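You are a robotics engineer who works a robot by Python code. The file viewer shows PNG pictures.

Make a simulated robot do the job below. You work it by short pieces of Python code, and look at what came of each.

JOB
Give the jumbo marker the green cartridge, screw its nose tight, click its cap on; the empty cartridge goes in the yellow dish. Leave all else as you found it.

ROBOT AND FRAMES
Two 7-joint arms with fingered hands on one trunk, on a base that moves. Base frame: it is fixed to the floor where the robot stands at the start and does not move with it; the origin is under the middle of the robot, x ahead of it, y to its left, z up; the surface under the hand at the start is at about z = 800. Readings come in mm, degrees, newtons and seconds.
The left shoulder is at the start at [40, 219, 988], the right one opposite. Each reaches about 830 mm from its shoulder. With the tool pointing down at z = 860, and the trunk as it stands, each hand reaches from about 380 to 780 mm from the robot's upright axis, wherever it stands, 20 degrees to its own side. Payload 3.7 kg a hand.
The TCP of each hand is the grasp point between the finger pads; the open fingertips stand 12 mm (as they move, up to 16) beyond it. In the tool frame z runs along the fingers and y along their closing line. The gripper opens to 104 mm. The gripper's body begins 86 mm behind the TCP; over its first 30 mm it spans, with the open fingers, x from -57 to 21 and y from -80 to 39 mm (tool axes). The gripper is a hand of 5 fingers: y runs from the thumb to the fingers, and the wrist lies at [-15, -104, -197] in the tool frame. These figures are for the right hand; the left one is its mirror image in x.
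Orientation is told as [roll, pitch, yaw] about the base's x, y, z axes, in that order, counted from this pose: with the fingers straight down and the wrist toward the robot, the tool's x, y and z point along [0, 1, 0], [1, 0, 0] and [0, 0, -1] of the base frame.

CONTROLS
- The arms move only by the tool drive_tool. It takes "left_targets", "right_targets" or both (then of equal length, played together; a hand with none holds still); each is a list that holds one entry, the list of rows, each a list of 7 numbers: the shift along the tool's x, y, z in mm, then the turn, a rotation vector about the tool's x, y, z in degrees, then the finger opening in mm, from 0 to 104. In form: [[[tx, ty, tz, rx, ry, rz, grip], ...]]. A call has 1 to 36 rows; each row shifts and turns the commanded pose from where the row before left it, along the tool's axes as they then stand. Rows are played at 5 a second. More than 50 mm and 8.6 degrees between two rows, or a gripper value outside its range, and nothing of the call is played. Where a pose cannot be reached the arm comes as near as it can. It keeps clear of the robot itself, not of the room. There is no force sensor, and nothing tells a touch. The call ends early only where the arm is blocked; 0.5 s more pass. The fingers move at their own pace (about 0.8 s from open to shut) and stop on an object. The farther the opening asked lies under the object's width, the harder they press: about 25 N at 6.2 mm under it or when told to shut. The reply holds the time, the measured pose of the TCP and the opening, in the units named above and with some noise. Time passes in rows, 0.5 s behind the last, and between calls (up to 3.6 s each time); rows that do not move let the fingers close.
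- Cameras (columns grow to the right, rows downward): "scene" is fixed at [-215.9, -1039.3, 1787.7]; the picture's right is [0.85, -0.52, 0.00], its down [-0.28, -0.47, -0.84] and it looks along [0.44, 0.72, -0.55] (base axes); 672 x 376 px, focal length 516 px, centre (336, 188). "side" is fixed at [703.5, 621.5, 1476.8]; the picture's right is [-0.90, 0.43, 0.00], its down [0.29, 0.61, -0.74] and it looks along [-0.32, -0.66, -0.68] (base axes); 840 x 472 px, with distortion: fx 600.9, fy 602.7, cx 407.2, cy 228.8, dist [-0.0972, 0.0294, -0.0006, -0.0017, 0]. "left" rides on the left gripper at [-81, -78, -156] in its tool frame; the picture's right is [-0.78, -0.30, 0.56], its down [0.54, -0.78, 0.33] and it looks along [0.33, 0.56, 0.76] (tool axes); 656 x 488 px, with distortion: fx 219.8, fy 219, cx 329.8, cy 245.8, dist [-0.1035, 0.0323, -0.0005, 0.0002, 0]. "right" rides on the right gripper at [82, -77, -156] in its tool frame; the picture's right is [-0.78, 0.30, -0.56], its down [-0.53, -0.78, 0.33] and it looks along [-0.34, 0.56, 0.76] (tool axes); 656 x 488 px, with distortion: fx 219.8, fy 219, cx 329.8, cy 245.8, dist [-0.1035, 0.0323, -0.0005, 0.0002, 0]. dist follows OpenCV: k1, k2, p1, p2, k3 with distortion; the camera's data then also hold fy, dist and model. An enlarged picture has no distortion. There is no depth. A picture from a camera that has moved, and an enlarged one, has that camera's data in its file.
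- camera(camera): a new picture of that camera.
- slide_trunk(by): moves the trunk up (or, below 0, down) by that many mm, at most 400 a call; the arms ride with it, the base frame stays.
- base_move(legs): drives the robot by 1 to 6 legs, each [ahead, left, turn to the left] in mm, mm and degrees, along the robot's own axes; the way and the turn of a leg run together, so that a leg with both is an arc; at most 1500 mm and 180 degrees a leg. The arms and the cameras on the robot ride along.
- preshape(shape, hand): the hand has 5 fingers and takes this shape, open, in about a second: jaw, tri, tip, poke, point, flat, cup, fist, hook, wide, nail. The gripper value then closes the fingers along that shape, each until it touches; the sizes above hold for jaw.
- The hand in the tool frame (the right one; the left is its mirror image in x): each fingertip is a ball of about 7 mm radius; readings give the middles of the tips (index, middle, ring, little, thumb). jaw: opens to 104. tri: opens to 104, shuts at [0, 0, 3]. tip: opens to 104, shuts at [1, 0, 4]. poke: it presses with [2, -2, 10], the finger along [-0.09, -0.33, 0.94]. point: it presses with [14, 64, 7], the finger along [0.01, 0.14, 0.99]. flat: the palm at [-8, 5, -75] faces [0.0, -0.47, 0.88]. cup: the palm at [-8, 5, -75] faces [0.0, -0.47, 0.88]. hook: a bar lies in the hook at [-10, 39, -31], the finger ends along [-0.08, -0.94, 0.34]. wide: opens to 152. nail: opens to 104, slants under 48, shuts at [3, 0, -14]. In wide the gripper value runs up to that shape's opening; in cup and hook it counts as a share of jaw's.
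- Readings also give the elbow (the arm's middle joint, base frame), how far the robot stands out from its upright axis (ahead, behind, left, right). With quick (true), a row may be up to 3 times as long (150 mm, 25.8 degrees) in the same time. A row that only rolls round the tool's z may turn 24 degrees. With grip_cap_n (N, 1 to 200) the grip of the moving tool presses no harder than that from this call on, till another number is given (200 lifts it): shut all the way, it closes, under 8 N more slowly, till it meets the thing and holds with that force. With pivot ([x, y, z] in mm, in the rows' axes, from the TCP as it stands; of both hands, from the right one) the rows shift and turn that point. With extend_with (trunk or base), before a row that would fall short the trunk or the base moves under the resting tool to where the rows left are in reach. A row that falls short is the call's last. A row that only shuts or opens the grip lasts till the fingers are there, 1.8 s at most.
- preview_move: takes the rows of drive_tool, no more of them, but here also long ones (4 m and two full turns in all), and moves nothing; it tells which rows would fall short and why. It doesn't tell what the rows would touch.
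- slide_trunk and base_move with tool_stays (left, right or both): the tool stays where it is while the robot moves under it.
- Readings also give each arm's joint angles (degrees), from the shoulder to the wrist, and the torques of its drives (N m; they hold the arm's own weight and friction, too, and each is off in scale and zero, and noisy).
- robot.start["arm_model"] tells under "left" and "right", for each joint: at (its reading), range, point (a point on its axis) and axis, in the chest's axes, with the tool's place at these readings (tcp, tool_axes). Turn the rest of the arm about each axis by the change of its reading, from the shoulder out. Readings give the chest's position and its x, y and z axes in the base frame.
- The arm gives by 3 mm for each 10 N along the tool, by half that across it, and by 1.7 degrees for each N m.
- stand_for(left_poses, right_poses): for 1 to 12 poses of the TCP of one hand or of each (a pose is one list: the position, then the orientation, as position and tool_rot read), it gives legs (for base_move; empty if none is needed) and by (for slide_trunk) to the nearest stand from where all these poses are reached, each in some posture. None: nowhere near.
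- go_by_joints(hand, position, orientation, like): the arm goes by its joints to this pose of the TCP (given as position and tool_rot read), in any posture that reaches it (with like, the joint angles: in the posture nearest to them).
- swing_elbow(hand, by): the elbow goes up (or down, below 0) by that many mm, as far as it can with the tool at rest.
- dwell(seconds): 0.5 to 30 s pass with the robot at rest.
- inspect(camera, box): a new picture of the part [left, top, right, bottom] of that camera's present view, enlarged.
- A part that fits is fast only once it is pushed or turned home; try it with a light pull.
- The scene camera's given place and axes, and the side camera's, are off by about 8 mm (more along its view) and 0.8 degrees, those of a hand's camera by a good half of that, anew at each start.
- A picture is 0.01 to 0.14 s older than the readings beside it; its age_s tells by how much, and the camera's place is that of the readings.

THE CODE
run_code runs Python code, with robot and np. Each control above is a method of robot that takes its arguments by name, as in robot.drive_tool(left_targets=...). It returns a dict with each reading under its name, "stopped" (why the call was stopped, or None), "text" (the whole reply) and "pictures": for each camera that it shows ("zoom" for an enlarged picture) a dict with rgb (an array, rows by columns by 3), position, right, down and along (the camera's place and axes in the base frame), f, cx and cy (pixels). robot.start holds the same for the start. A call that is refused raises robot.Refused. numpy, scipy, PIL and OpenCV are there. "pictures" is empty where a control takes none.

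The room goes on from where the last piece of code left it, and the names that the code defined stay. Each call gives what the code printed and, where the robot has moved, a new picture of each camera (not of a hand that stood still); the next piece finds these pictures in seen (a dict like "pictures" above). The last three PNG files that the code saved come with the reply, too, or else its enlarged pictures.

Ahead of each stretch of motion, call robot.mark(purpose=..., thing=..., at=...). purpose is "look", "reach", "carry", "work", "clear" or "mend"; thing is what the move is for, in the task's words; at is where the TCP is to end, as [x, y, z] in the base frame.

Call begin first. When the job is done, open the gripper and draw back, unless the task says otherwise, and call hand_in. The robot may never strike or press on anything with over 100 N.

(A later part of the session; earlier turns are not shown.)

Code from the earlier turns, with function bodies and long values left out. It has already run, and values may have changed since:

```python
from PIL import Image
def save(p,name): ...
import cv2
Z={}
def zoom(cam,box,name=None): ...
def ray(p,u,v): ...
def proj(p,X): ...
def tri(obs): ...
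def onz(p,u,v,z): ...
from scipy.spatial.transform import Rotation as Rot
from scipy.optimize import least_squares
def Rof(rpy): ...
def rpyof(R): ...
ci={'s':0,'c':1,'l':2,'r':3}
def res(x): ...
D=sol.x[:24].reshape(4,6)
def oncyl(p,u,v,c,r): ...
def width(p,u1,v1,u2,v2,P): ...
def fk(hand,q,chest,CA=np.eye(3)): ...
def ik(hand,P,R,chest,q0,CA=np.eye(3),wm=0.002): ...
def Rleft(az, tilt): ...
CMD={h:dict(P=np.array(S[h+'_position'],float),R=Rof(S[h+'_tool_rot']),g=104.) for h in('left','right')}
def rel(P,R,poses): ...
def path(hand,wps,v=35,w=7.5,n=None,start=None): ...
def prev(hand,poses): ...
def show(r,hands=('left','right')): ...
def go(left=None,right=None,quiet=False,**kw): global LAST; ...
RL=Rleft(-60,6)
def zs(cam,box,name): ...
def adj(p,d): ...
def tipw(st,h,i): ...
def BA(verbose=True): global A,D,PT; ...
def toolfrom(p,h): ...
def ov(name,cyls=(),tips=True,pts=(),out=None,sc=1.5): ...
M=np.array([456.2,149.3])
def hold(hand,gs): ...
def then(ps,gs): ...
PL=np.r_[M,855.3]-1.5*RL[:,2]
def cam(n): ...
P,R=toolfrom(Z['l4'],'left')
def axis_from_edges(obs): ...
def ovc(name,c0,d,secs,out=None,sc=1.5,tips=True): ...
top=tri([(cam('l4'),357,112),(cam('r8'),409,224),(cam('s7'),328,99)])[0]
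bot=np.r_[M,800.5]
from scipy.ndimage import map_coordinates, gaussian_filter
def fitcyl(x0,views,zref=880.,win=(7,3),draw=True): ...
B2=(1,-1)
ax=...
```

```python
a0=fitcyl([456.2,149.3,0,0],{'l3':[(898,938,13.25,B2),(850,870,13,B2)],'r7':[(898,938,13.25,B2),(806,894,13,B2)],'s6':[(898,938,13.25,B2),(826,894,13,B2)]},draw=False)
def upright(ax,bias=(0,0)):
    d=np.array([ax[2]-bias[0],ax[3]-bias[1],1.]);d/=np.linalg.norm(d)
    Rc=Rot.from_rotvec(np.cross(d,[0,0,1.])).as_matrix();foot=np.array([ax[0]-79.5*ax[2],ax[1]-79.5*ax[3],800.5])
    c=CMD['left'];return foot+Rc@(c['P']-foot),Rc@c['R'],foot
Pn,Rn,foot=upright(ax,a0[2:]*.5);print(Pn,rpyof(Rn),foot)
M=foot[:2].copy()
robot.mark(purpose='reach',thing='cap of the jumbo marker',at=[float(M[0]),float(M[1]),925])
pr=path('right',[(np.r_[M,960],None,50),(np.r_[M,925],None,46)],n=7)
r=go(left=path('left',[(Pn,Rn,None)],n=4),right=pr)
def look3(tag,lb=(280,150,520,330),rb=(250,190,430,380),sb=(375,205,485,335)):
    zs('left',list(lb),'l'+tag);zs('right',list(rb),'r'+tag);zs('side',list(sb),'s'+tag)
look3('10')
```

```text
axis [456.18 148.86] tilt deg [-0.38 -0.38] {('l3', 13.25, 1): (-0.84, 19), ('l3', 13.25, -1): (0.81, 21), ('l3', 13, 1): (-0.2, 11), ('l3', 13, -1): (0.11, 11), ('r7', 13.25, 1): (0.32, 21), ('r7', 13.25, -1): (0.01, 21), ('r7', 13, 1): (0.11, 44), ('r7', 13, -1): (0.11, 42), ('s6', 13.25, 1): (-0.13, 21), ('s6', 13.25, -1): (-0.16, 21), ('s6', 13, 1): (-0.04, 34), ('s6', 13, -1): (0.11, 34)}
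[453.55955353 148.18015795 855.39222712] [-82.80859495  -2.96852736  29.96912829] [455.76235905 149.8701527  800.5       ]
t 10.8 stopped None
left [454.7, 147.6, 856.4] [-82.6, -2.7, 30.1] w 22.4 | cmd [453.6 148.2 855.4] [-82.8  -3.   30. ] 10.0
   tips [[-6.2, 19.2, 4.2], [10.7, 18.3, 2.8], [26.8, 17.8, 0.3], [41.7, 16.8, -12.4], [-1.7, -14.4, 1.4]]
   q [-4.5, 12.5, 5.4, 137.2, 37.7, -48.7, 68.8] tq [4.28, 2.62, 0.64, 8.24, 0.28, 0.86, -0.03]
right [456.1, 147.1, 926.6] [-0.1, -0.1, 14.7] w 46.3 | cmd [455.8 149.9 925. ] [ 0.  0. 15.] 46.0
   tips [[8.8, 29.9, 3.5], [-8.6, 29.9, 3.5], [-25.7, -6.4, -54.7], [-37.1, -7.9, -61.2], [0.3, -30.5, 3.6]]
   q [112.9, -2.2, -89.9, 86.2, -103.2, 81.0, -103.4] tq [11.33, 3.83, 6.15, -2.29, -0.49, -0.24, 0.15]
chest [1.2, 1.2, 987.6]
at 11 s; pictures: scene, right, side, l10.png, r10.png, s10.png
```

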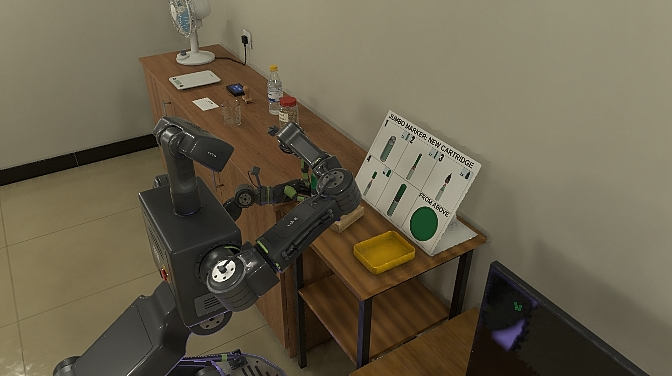

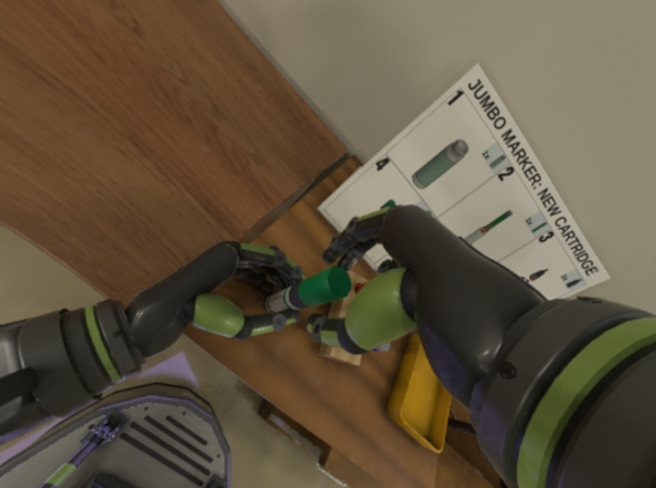

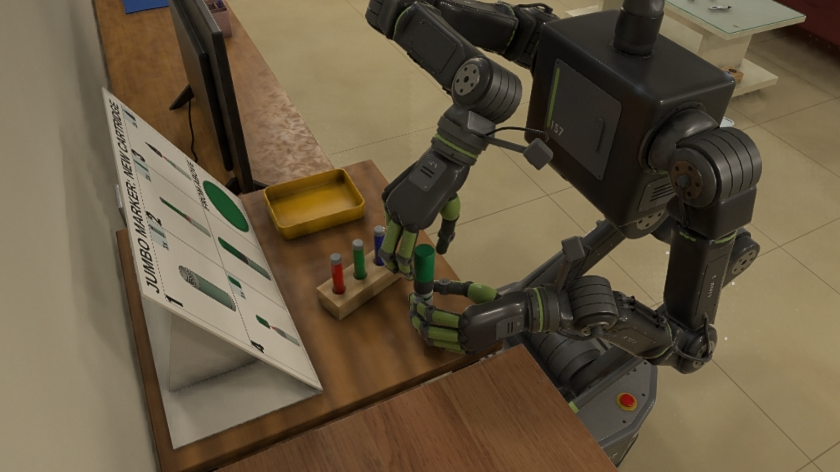

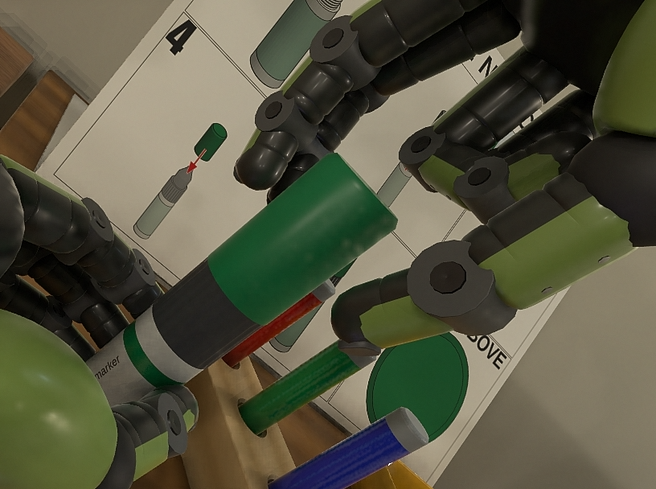

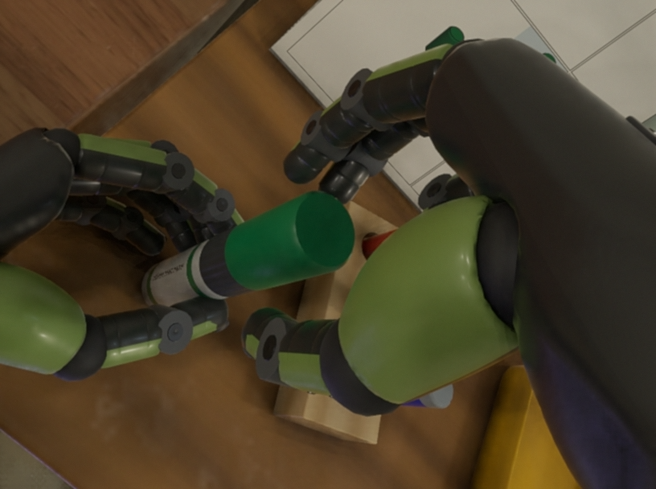

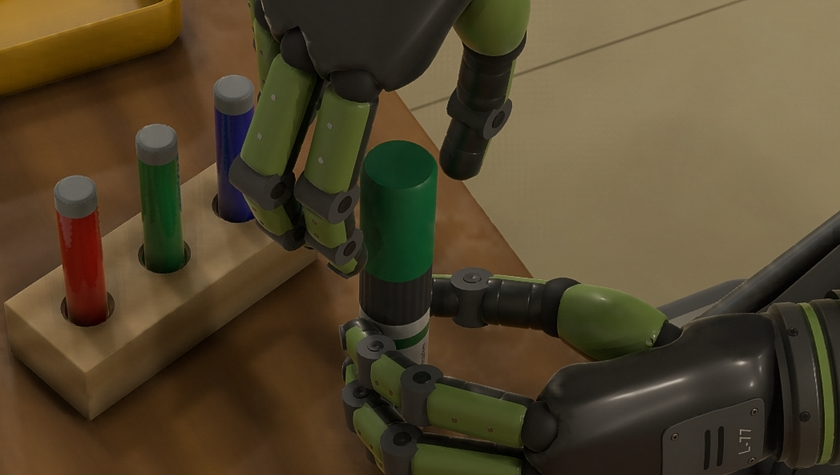

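```python
ax=fitcyl([455.8,149.9,0,0],{'l10':[(898,938,13.25,B2),(860,894,13,B2)],'r10':[(898,938,13.25,B2),(806,894,13,B2)],'s10':[(898,938,13.25,B2),(850,894,13,B2)]})
for h,k in(('left','l10'),('right','r10')):
    P,R=toolfrom(Z[k],h);print(h,P.round(1),rpyof(R).round(2))
def axp(ax,z,zref=880): return np.array([ax[0]+ax[2]*(z-zref),ax[1]+ax[3]*(z-zref),z])
print(axp(ax,922),R.T@(axp(ax,922)-P))
for k in('l10','r10','s10'): ovc(k,axp(ax,942.5),[-ax[2],-ax[3],-1],[(0,13.2),(46,13.2),(70,13),(142,13)])
```

```text
axis [455.4  149.15] tilt deg [-0.21 -0.19] {('l10', 13.25, 1): (0.45, 20), ('l10', 13.25, -1): (-0.15, 21), ('l10', 13, -1): (-0.42, 15), ('l10', 13, 1): (0.75, 13), ('r10', 13.25, 1): (0.02, 21), ('r10', 13.25, -1): (0.07, 21), ('r10', 13, 1): (-0.35, 40), ('r10', 13, -1): (-0.07, 44), ('s10', 13.25, 1): (0.0, 21), ('s10', 13.25, -1): (0.07, 19), ('s10', 13, 1): (0.25, 20), ('s10', 13, -1): (0.11, 16)}
left [453.7 148.  858.1] [-82.76  -2.61  30.14]
right [455.1 147.1 925.8] [ 0.07 -0.07 14.78]
[455.24609328 149.01147987 922.        ] [1.79757963 0.58037015 3.76328243]
at 11 s; pictures: l10_ov.png, r10_ov.png, s10_ov.png
```

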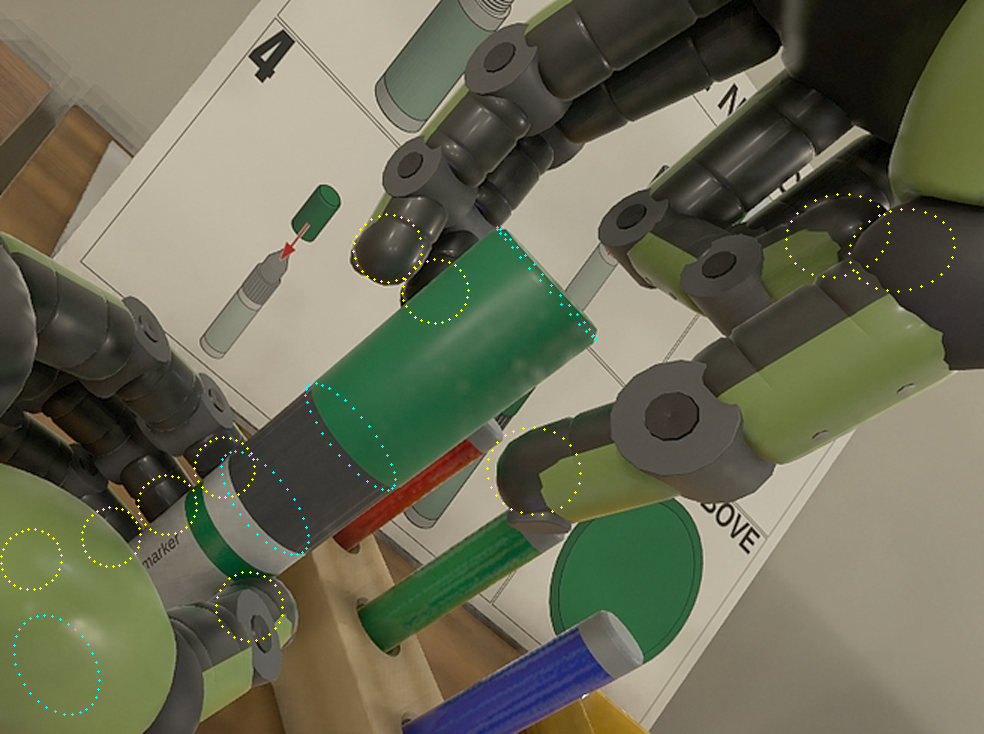

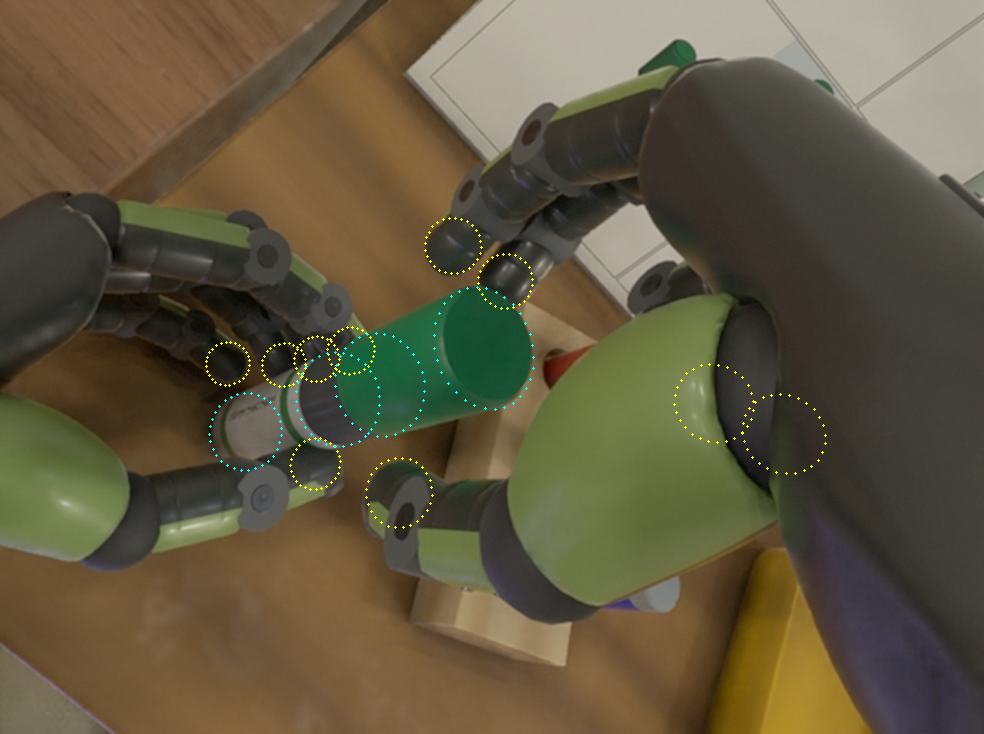

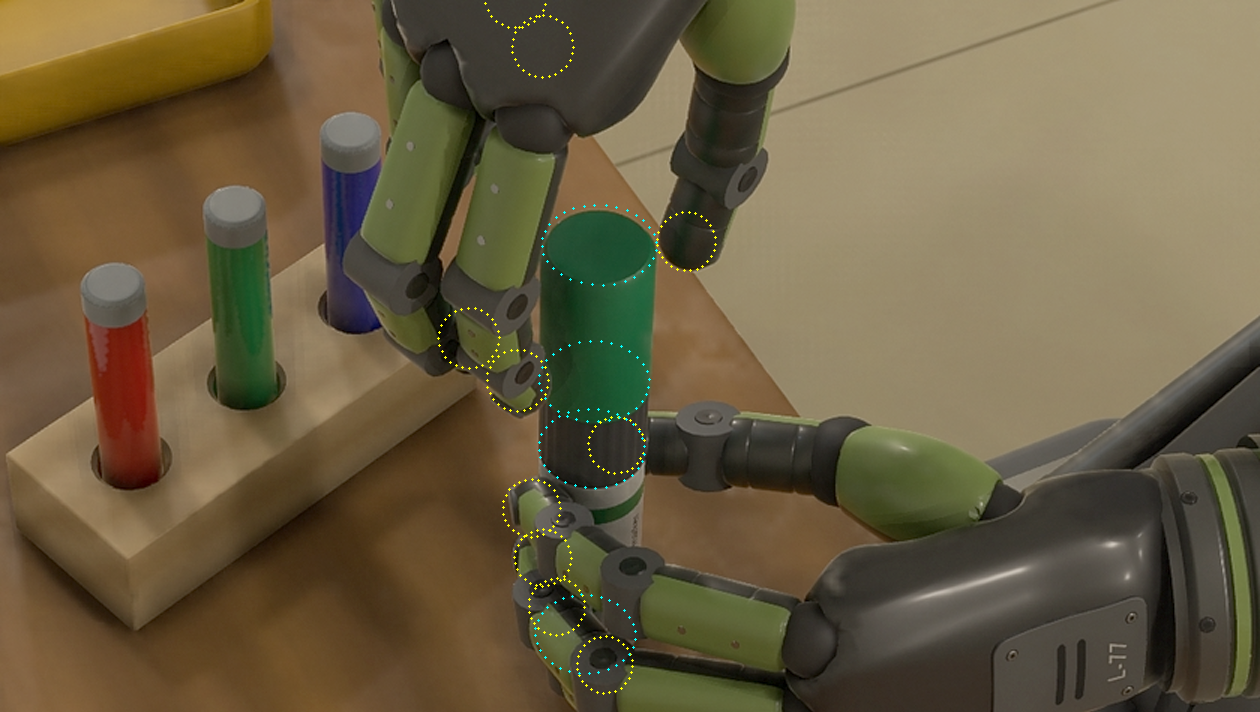

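```python
M=np.array([455.4,149.1])
CMD['right']['P']=np.array([455.7,147.1,926.2]);CMD['right']['R']=Rof([0,0,14.75])
def over(xy,z,yaw,off=(0,1.0)):
    R=Rof([0,0,yaw]);return np.r_[xy,z]-R@np.array([off[0],off[1],0]),R
P,R=over(M,926,15)
robot.mark(purpose='reach',thing='cap of the jumbo marker',at=[float(x) for x in P])
r=go(right=[(P,R,g) for g in(38,31,24,14,8)])
robot.mark(purpose='work',thing='cap of the jumbo marker',at=[float(x) for x in P+[0,0,18]])
r=go(right=[(P+[0,0,dz],R,8) for dz in(2,5,8,11,14,18)]);show(r,('left',))
look3('11')
```

```text
t 12.7 stopped None
right [454.7, 150.2, 926.4] [-0.2, -0.1, 15.1] w 24.1 | cmd [454.4 148.8 926. ] [ 0.  0. 15.] 8
   tips [[7.8, 18.5, 2.5], [-8.6, 19.3, 3.0], [-25.3, -6.0, -63.2], [-36.5, -6.6, -67.9], [-0.3, -15.5, 0.8]]
   q [112.9, -2.6, -89.8, 86.0, -103.1, 80.9, -103.7] tq [11.02, 4.5, 6.41, -2.58, -0.51, -0.25, 0.12]
chest [1.2, 1.2, 987.6]
t 14.2 stopped None
right [454.5, 149.8, 943.3] [-0.2, -0.1, 15.1] w 20.3 | cmd [454.4 148.8 944. ] [ 0.  0. 15.] 8
   tips [[9.3, 17.1, 4.2], [-8.9, 18.8, 3.1], [-24.8, -4.9, -65.7], [-36.7, -5.3, -70.6], [0.3, -15.1, 1.9]]
   q [114.3, -2.8, -88.4, 84.3, -101.5, 81.9, -105.4] tq [11.28, 3.63, 6.44, -2.56, -0.5, -0.23, 0.12]
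chest [1.1, 1.2, 987.6]
t 14.2 stopped None
left [454.5, 147.6, 856.0] [-82.5, -3.0, 30.1] w 21.6 | cmd [453.6 148.2 855.4] [-82.8  -3.   30. ] 10.0
   tips [[-7.0, 19.3, 4.3], [10.7, 18.3, 2.8], [26.8, 17.8, 0.3], [41.7, 16.8, -12.4], [-0.3, -15.2, 2.3]]
   q [-4.6, 12.6, 5.4, 137.2, 37.7, -48.2, 68.4] tq [4.33, 3.28, 0.75, 8.17, 0.06, 0.64, -0.02]
chest [1.1, 1.2, 987.6]
at 14 s; pictures: scene, right, side, l11.png, r11.png, s11.png
```

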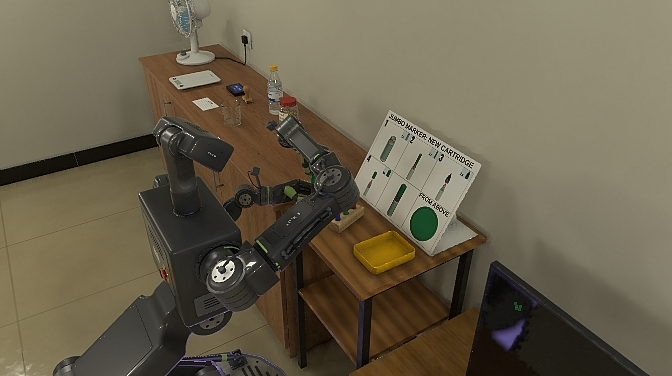

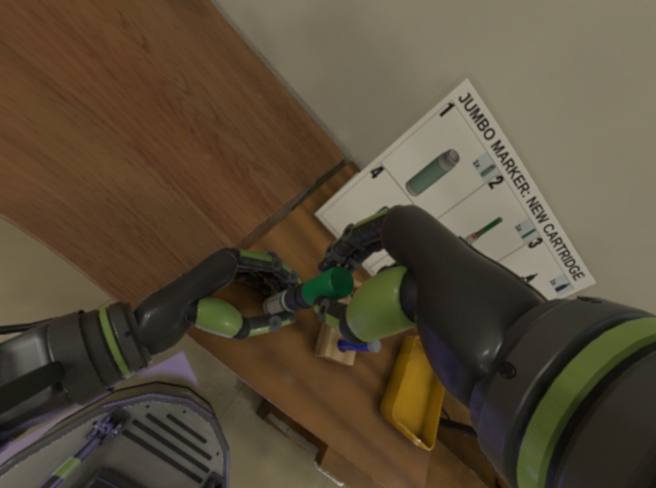

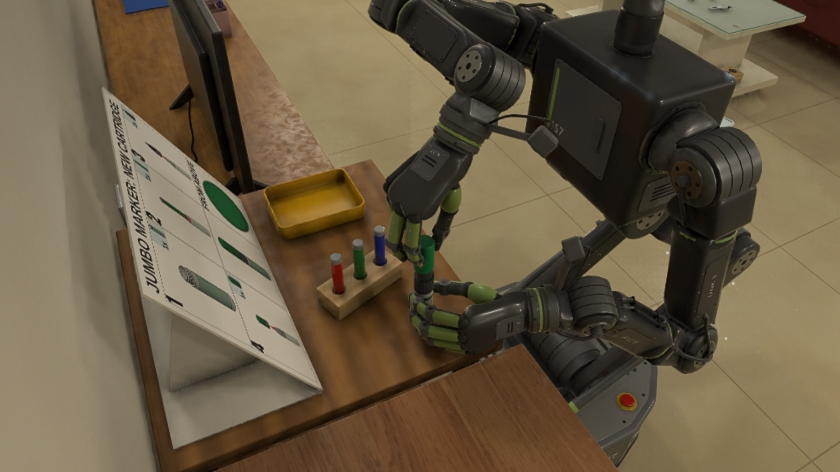

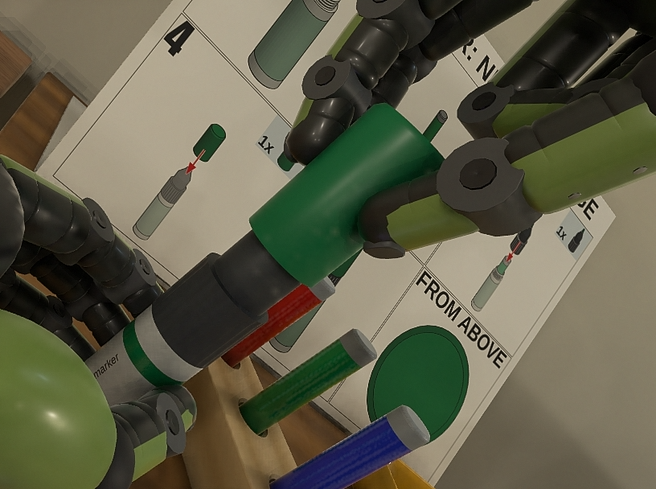

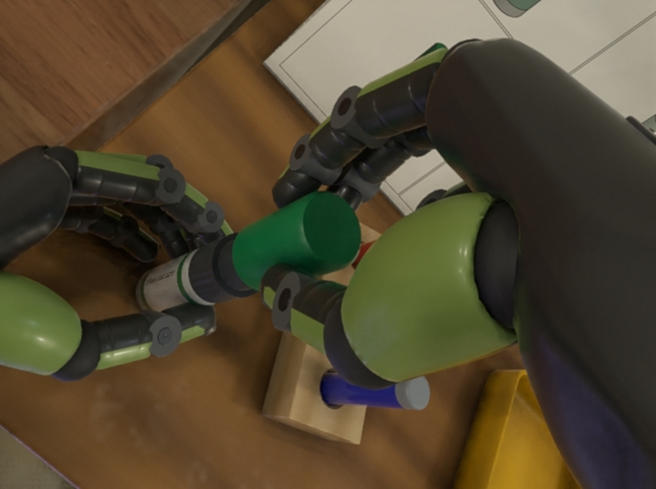

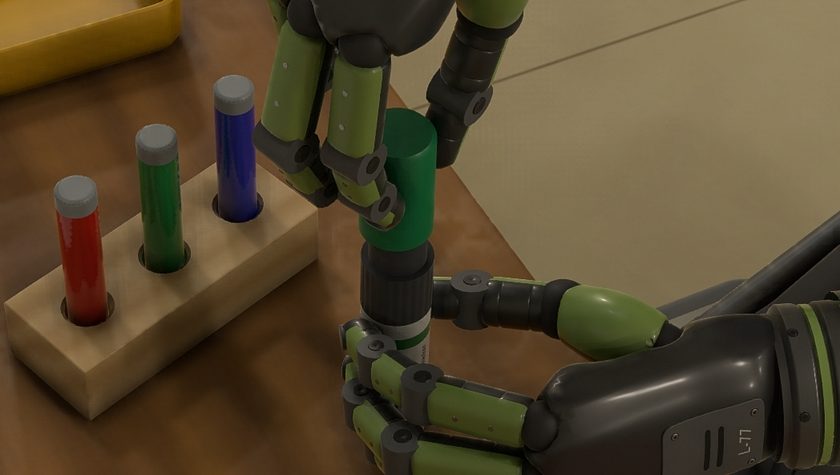

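```python
axc=fitcyl([455.4,149.1,0,0],{'l11':[(915,955,13.25,B2)],'r11':[(915,955,13.25,B2)],'s11':[(915,955,13.25,B2)]},zref=935,draw=False)
ax=fitcyl([455.4,149.1,0,0],{'l11':[(850,894,13,B2)],'r11':[(806,894,13,B2)],'s11':[(850,894,13,B2)]},draw=False)
print(tri([(cam('l11'),413,128),(cam('r11'),333,231),(cam('s11'),402,132)]))
for k in('l11','s11'): ovc(k,axp(axc,958.5,935),[-axc[2],-axc[3],-1],[(0,13.2),(46,13.2)])
for z in (990,1010): print(prev('right',[over(M,z,15)+(8,)]))
print(prev('right',[over(M,990,15)+(8,),over([420,-30],900,15)+(8,),over([420,-30],830,15)+(8,),over([520,-30],816,15)+(8,),over([512,-148],900,15)+(8,),over([510,57],1000,15)+(8,),over([510,57],1000,-35)+(8,),over([510,57],885,-35)+(8,)]))
```

```text
axis [455.94 149.06] tilt deg [1.78 3.56] {('l11', 13.25, 1): (0.09, 16), ('l11', 13.25, -1): (-0.37, 17), ('r11', 13.25, 1): (-0.07, 14), ('r11', 13.25, -1): (0.62, 17), ('s11', 13.25, 1): (-0.02, 21), ('s11', 13.25, -1): (0.01, 13)}
axis [455.08 149.68] tilt deg [ 0.07 -0.59] {('l11', 13, 1): (0.59, 21), ('l11', 13, -1): (-0.24, 7), ('r11', 13, 1): (0.01, 38), ('r11', 13, -1): (0.07, 43), ('s11', 13, 1): (0.03, 22), ('s11', 13, -1): (0.06, 21)}
(array([455.8, 150.4, 958.6]), [1.3, 1.2, 0.6])
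every row is in reach
right fingertips at the last pose, as now bent (base frame): [[468.0, 163.0, 985.0], [474.0, 146.0, 986.0], [456.0, 125.0, 1054.0], [459.0, 113.0, 1060.0], [440.0, 146.0, 987.0]]
every row is in reach
right fingertips at the last pose, as now bent (base frame): [[468.0, 163.0, 1005.0], [474.0, 146.0, 1006.0], [456.0, 125.0, 1074.0], [459.0, 113.0, 1080.0], [440.0, 146.0, 1007.0]]
every row is in reach
right fingertips at the last pose, as now bent (base frame): [[528.0, 56.0, 881.0], [519.0, 41.0, 882.0], [491.0, 41.0, 950.0], [484.0, 31.0, 955.0], [497.0, 67.0, 883.0]]
at 14 s; pictures: scene, side, l11_ov.png, s11_ov.png
```

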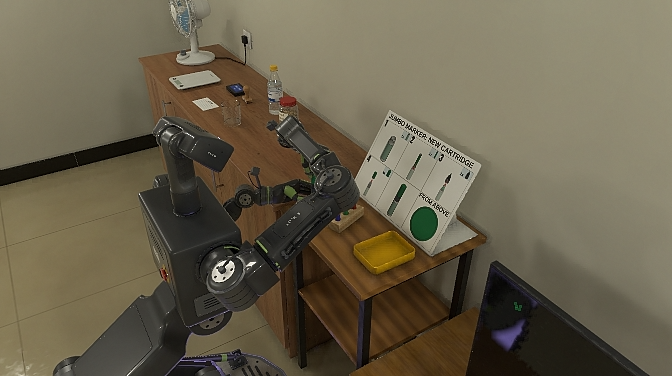

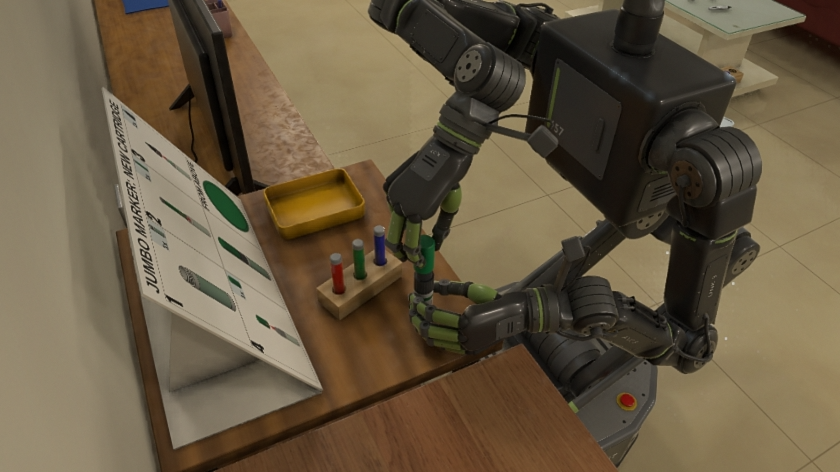

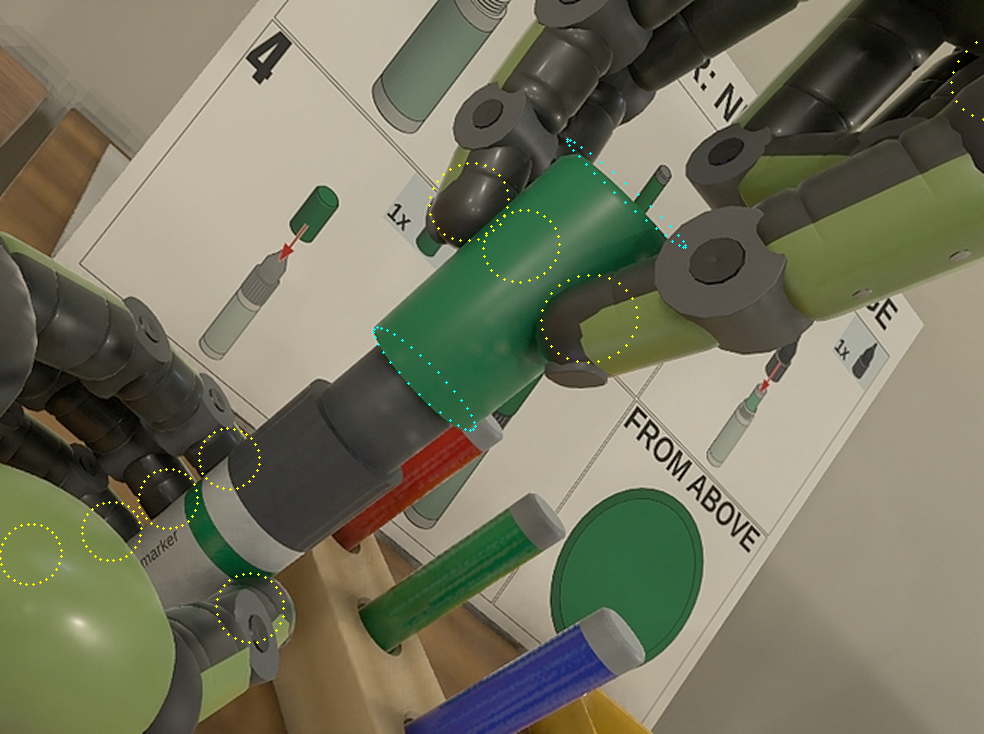

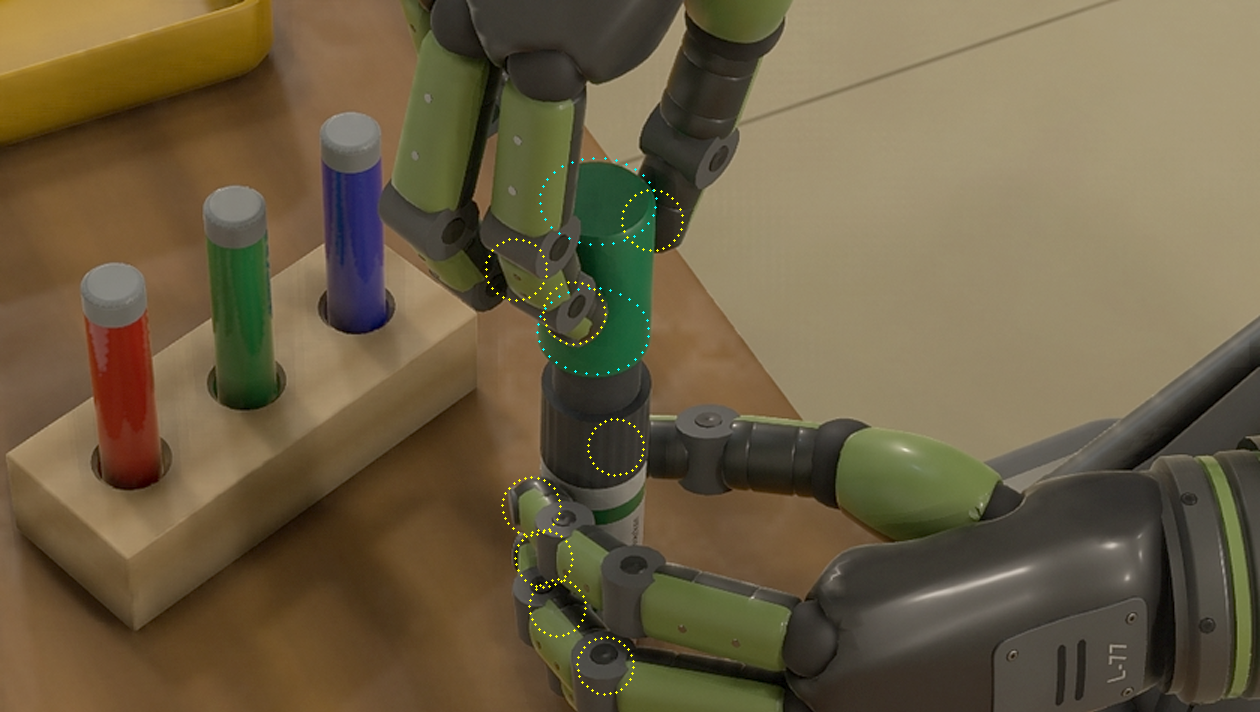

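```python
CAP=np.array([420.,-32.])
c=CMD['right']['P'].copy()
robot.mark(purpose='carry',thing='cap of the jumbo marker',at=[420,-32,832])
ps=path('right',[(np.r_[c[:2],978],None,None),(np.r_[c[:2]+[-2,-10],992],None,None),([428,30,975],None,None),([420,-26,915],None,None),(np.r_[CAP,865],None,None),(np.r_[CAP,838],None,None)],v=30)
ps+=[(np.r_[CAP,z],ps[-1][1],8) for z in(834,831.8)]
print(len(ps));r=go(right=ps)
zs('right',[250,190,430,380],'r12');zs('side',[320,160,430,260],'s12');zs('left',[280,150,520,330],'l12');
```

```text
17
t 18.6 stopped None
right [419.3, -31.6, 831.1] [-0.2, -0.1, 15.1] w 19.4 | cmd [420.  -32.  831.8] [ 0.  0. 15.] 8
   tips [[9.3, 17.1, 4.2], [-8.9, 18.8, 3.1], [-24.8, -4.9, -65.7], [-36.7, -5.3, -70.6], [0.3, -15.1, 1.9]]
   q [103.4, 31.1, -95.5, 124.6, -116.7, 78.3, -97.0] tq [10.9, -0.2, 6.38, -0.97, -0.5, -0.1, 0.16]
chest [-0.2, 0.4, 989.6]
at 19 s; pictures: scene, right, side, r12.png, s12.png, l12.png
```

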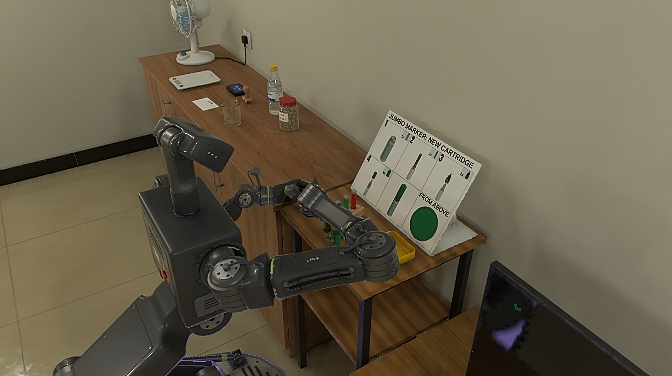

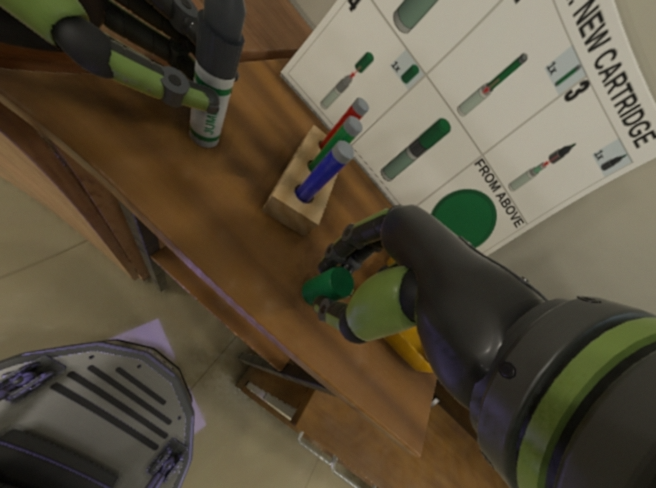

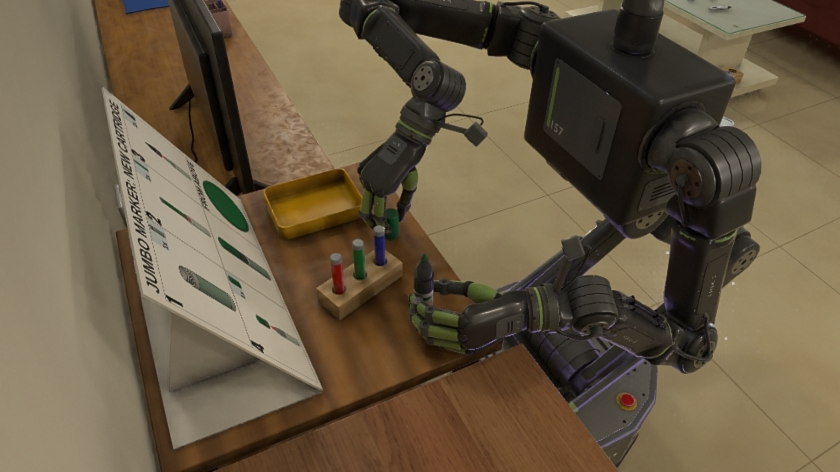

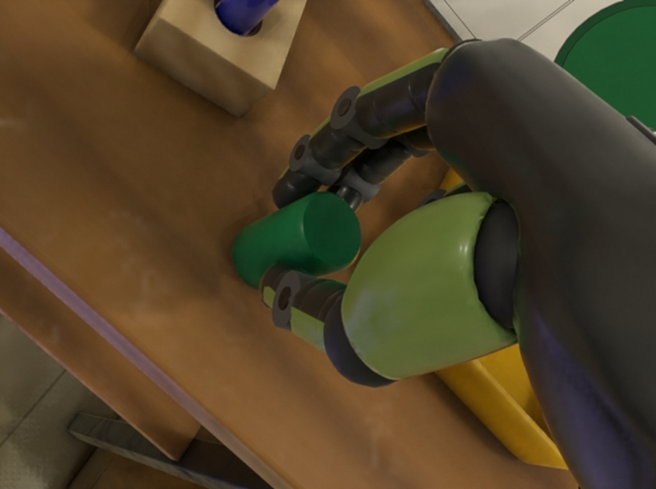

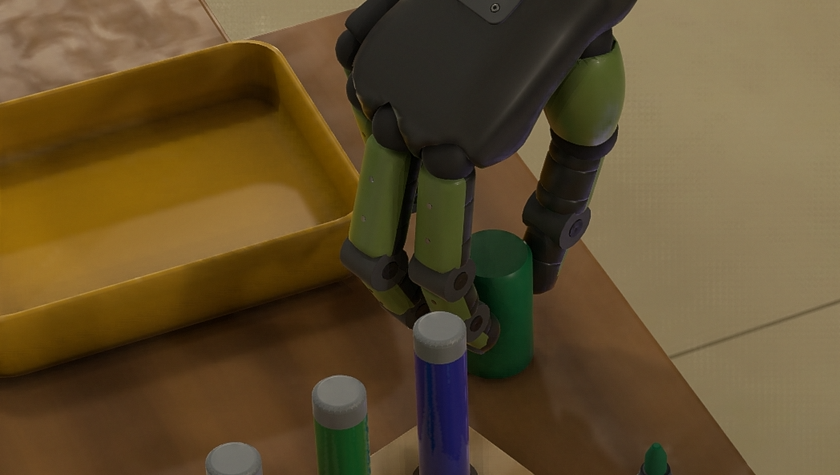

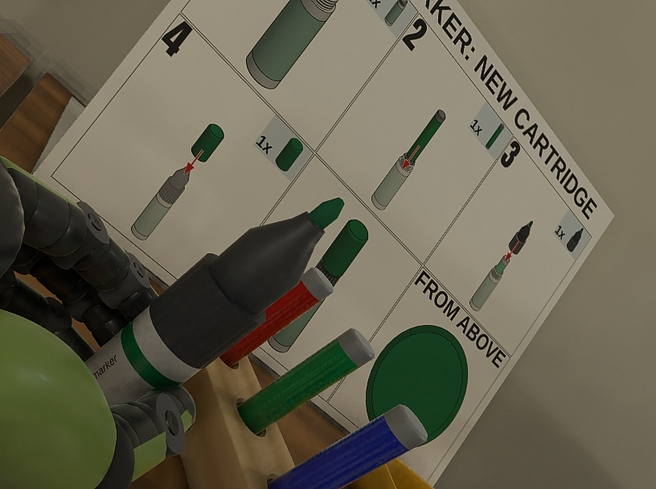

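```python
zs('right',[90,0,290,160],'r13');zs('side',[385,235,465,325],'s13')
print(tri([(cam('l12'),343,200),(cam('s12'),657,444)]))
zs('left',[320,200,440,300],'l13');
```

```text
(array([454.8, 149.9, 936.4]), [0.0, 0.0])
at 19 s; pictures: r13.png, s13.png, l13.png
```

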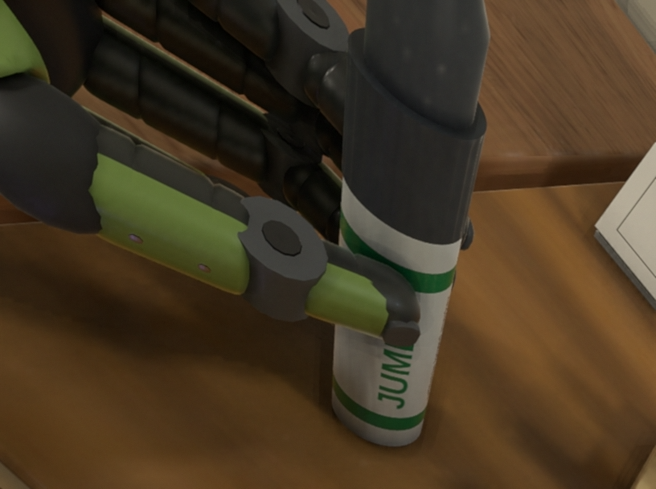

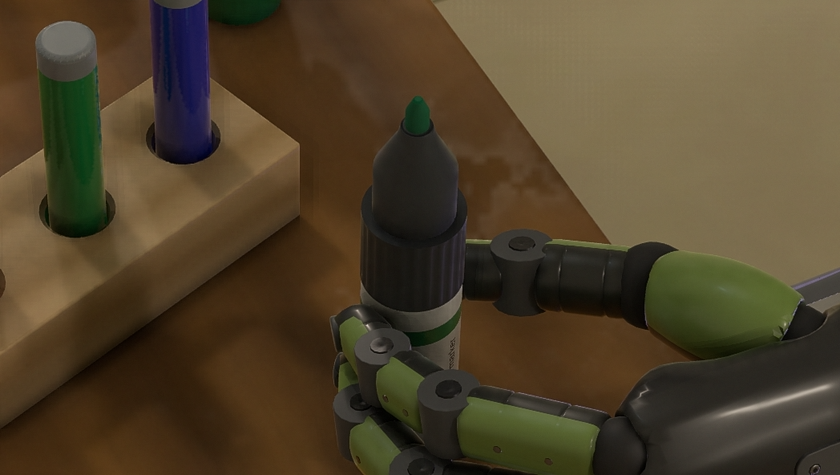

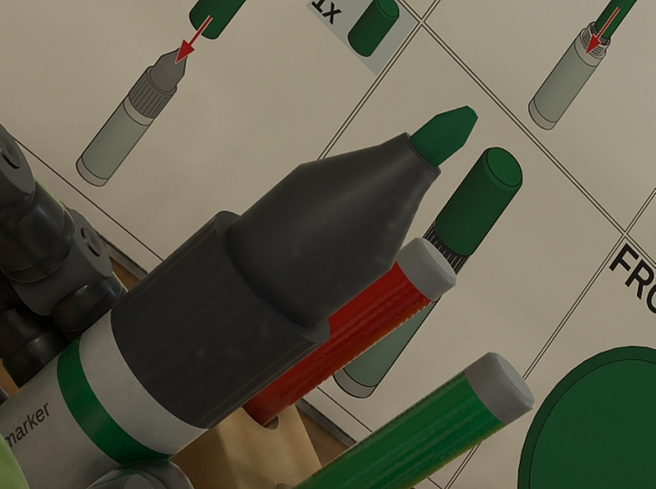

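```python
ax=fitcyl([455.4,149.4,0,0],{'l13':[(864,894,13,B2),(899,908,10.5,B2)],'r13':[(806,894,13,B2)],'s13':[(850,894,13,B2)]},draw=False)
M=np.array([455.3,149.5])
c=CMD['right']['P'].copy()
rel_=hold('right',[24,34,42])
up=path('right',[(np.r_[c[:2],865],None,44),([422,-22,915],None,44),([436,60,962],Rof([0,0,0]),44),(np.r_[M+[-3,-8],962],Rof([0,0,-20]),44),over(M,935,-28)+(44,),over(M,889.5,-33)+(42,)],v=32,start=dict(CMD['right'],g=42))
turn=[over(M,889.5,y)+(42,) for y in np.linspace(-33,68,8)[1:]]
print(len(up),prev('right',rel_+up+turn))
```

```text
axis [455.06 149.56] tilt deg [ 1.44 -0.62] {('l13', 13, 1): (0.12, 16), ('l13', 13, -1): (0.03, 15), ('l13', 10.5, 1): (-0.04, 5), ('l13', 10.5, -1): (0.07, 5), ('r13', 13, 1): (-0.21, 28), ('r13', 13, -1): (-0.06, 31), ('s13', 13, 1): (0.02, 19), ('s13', 13, -1): (0.02, 20)}
15 every row is in reach
right fingertips at the last pose, as now bent (base frame): [[453.0, 169.0, 885.0], [470.0, 163.0, 886.0], [476.0, 136.0, 954.0], [487.0, 131.0, 959.0], [449.0, 136.0, 887.0]]
at 19 s; pictures: scene, side
```

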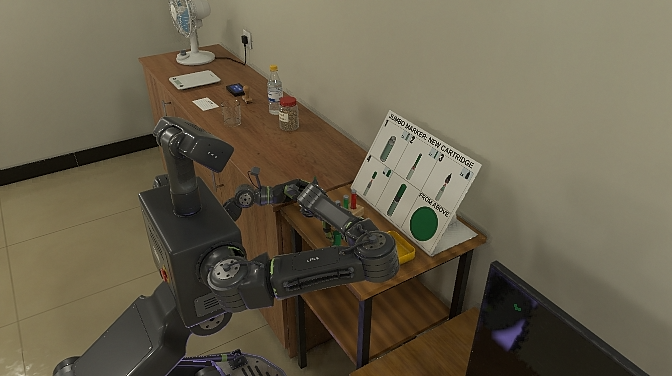

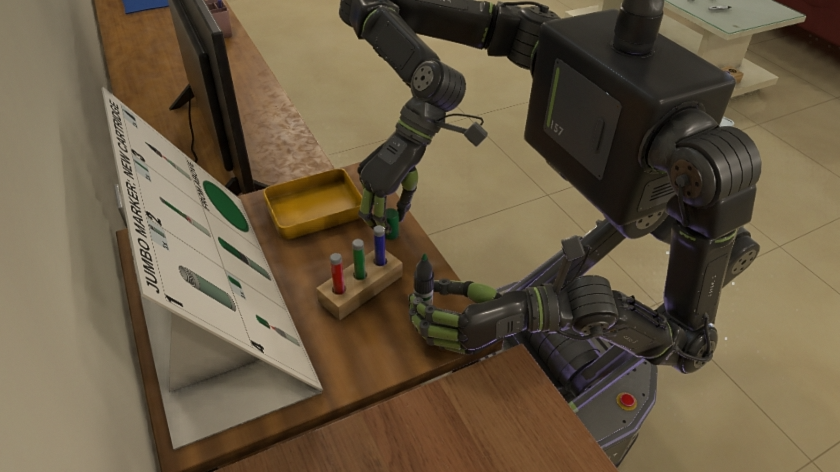

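```python
robot.mark(purpose='clear',thing='cap of the jumbo marker',at=[420,-32,865])
go(right=rel_,quiet=True)
robot.mark(purpose='reach',thing='nose of the jumbo marker',at=[455,149.5,889.5])
up=path('right',[(np.r_[c[:2],865],None,44),([422,-22,915],None,44),([436,60,962],Rof([0,0,0]),44),(np.r_[M+[-3,-8],964],Rof([0,0,-20]),44),over(M,935,-28)+(44,),over(M,889.5,-33)+(42,)],v=28)
r=go(right=up)
look3('14',sb=(365,195,485,335))
```

```text
t 24.3 stopped None
right [454.6, 151.1, 888.3] [-0.2, -0.1, -32.8] w 43.9 | cmd [454.5 150.  889.5] [  0.   0. -33.] 42.0
   tips [[8.3, 27.8, 3.9], [-8.1, 29.4, 4.0], [-24.9, -6.2, -55.3], [-36.8, -8.2, -62.2], [-0.1, -29.3, 3.1]]
   q [113.4, -19.4, -97.3, 67.1, -97.0, 101.9, -65.4] tq [10.64, 6.08, 4.46, -1.84, -0.44, 0.11, 0.07]
chest [0.7, 2.1, 988.2]
at 24 s; pictures: scene, right, side, l14.png, r14.png, s14.png
```

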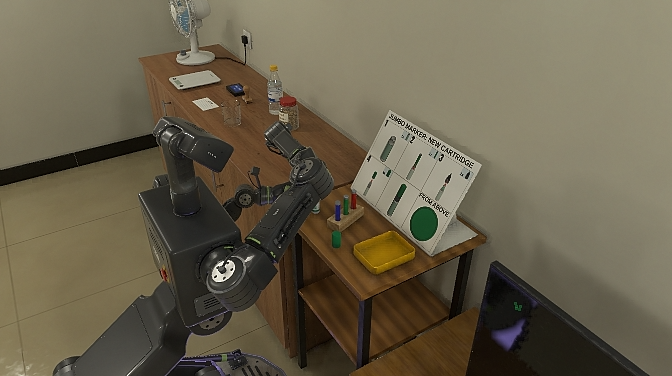

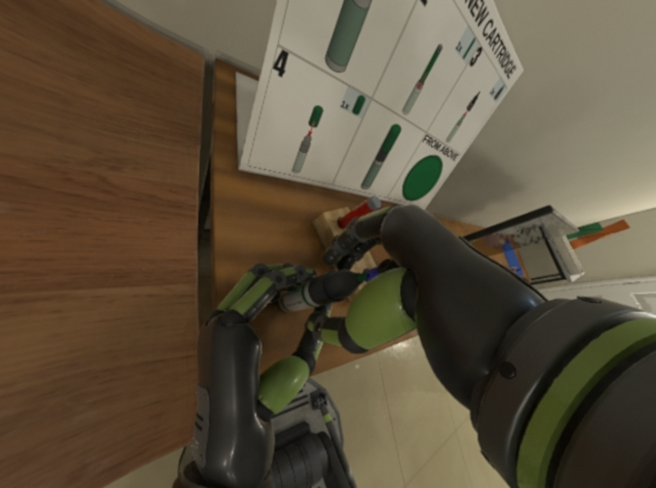

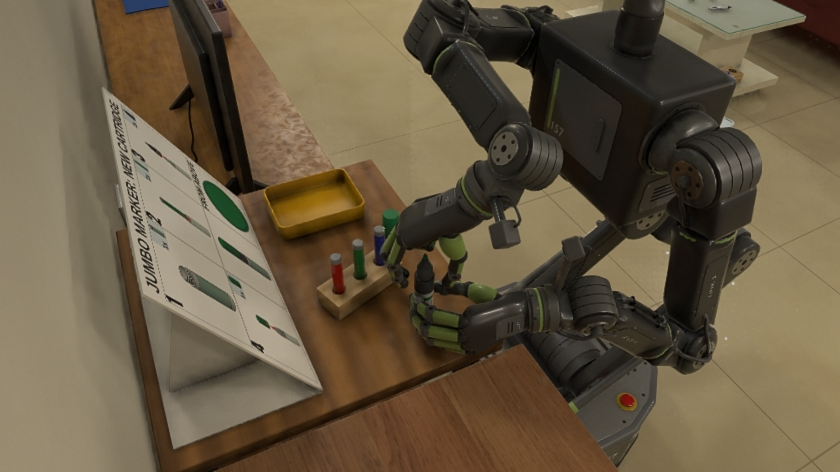

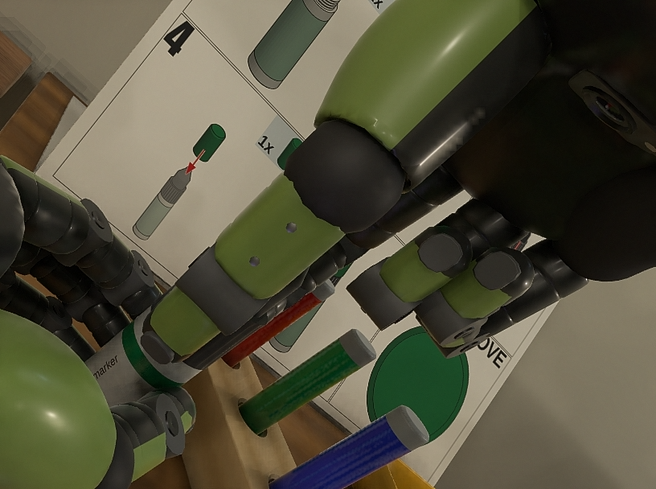

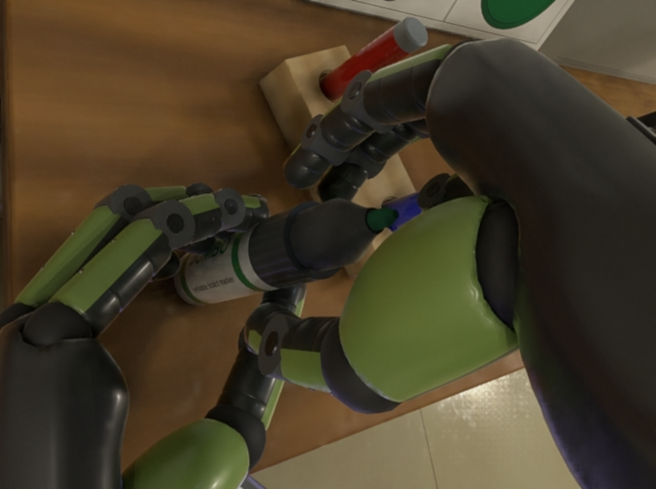

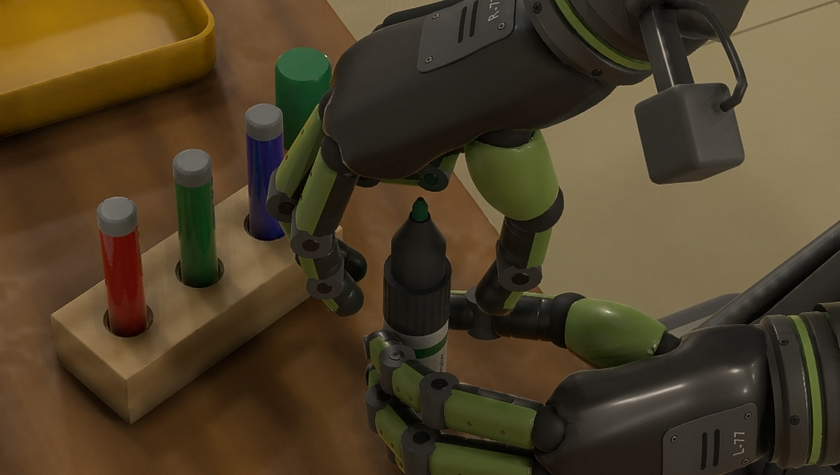

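```python
OFF=(-0.3,1.5);BI=np.array([-0.1,-0.7])
def stroke(y0,y1,z0,z1,g=8,n=None,xy=None):
    xy=M+BI if xy is None else xy
    n=n or int(np.ceil(abs(y1-y0)/8.3))+1
    sp=np.ones(n);sp[0]=sp[-1]=.5;u=np.cumsum(sp)/sp.sum()
    return [over(xy,z0+(z1-z0)*t,y0+(y1-y0)*t,OFF)+(g,) for t in u]
def grip_at(y,z,gs=(33,25,16,8),xy=None): return [over(M+BI if xy is None else xy,z,y,OFF)+(g,) for g in gs]
robot.mark(purpose='work',thing='nose of the jumbo marker',at=[455,149,891])
r=go(right=grip_at(-33,890,(34,27,18,8,8)))
r=go(right=stroke(-33,66,890,890.8));show(r,('left',))
look3('15',sb=(365,195,485,335))
```

```text
t 26.6 stopped None
right [454.5, 151.4, 888.5] [-0.2, 0.0, -32.8] w 21.3 | cmd [454.1 149.9 890. ] [  0.   0. -33.] 8
   tips [[8.9, 15.0, 3.1], [-10.4, 17.6, 2.5], [-25.1, -5.9, -64.0], [-35.8, -6.6, -68.8], [0.1, -15.9, 1.8]]
   q [113.4, -19.5, -97.3, 67.0, -97.0, 101.8, -65.4] tq [11.02, 6.34, 4.52, -2.84, -0.44, 0.48, 0.05]
chest [0.6, 2.2, 988.2]
t 29.6 stopped None
right [454.1, 149.2, 890.3] [-0.1, 0.1, 66.3] w 19.4 | cmd [454.3 147.6 890.8] [ 0.  0. 66.] 8
   tips [[9.4, 13.3, 3.0], [-10.4, 17.6, 2.5], [-24.8, -5.0, -66.0], [-36.7, -6.3, -70.3], [-0.7, -15.3, 1.9]]
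   q [99.8, 6.3, -84.0, 84.8, -90.0, 62.0, -165.1] tq [12.46, 3.56, 7.25, -2.4, -0.47, -0.75, -0.04]
chest [1.0, 1.0, 988.2]
t 29.6 stopped None
left [454.2, 148.8, 855.3] [-82.6, -2.9, 30.1] w 21.5 | cmd [453.6 148.2 855.4] [-82.8  -3.   30. ] 10.0
   tips [[-5.2, 17.7, 3.4], [10.7, 18.3, 2.8], [27.1, 16.2, 0.9], [41.7, 16.8, -12.4], [-0.3, -15.2, 2.3]]
   q [-4.4, 12.6, 5.4, 137.2, 37.5, -48.6, 68.6] tq [3.17, 3.52, 0.38, 7.73, 0.31, 0.57, -0.13]
chest [1.0, 1.0, 988.2]
at 30 s; pictures: scene, right, side, l15.png, r15.png, s15.png
```

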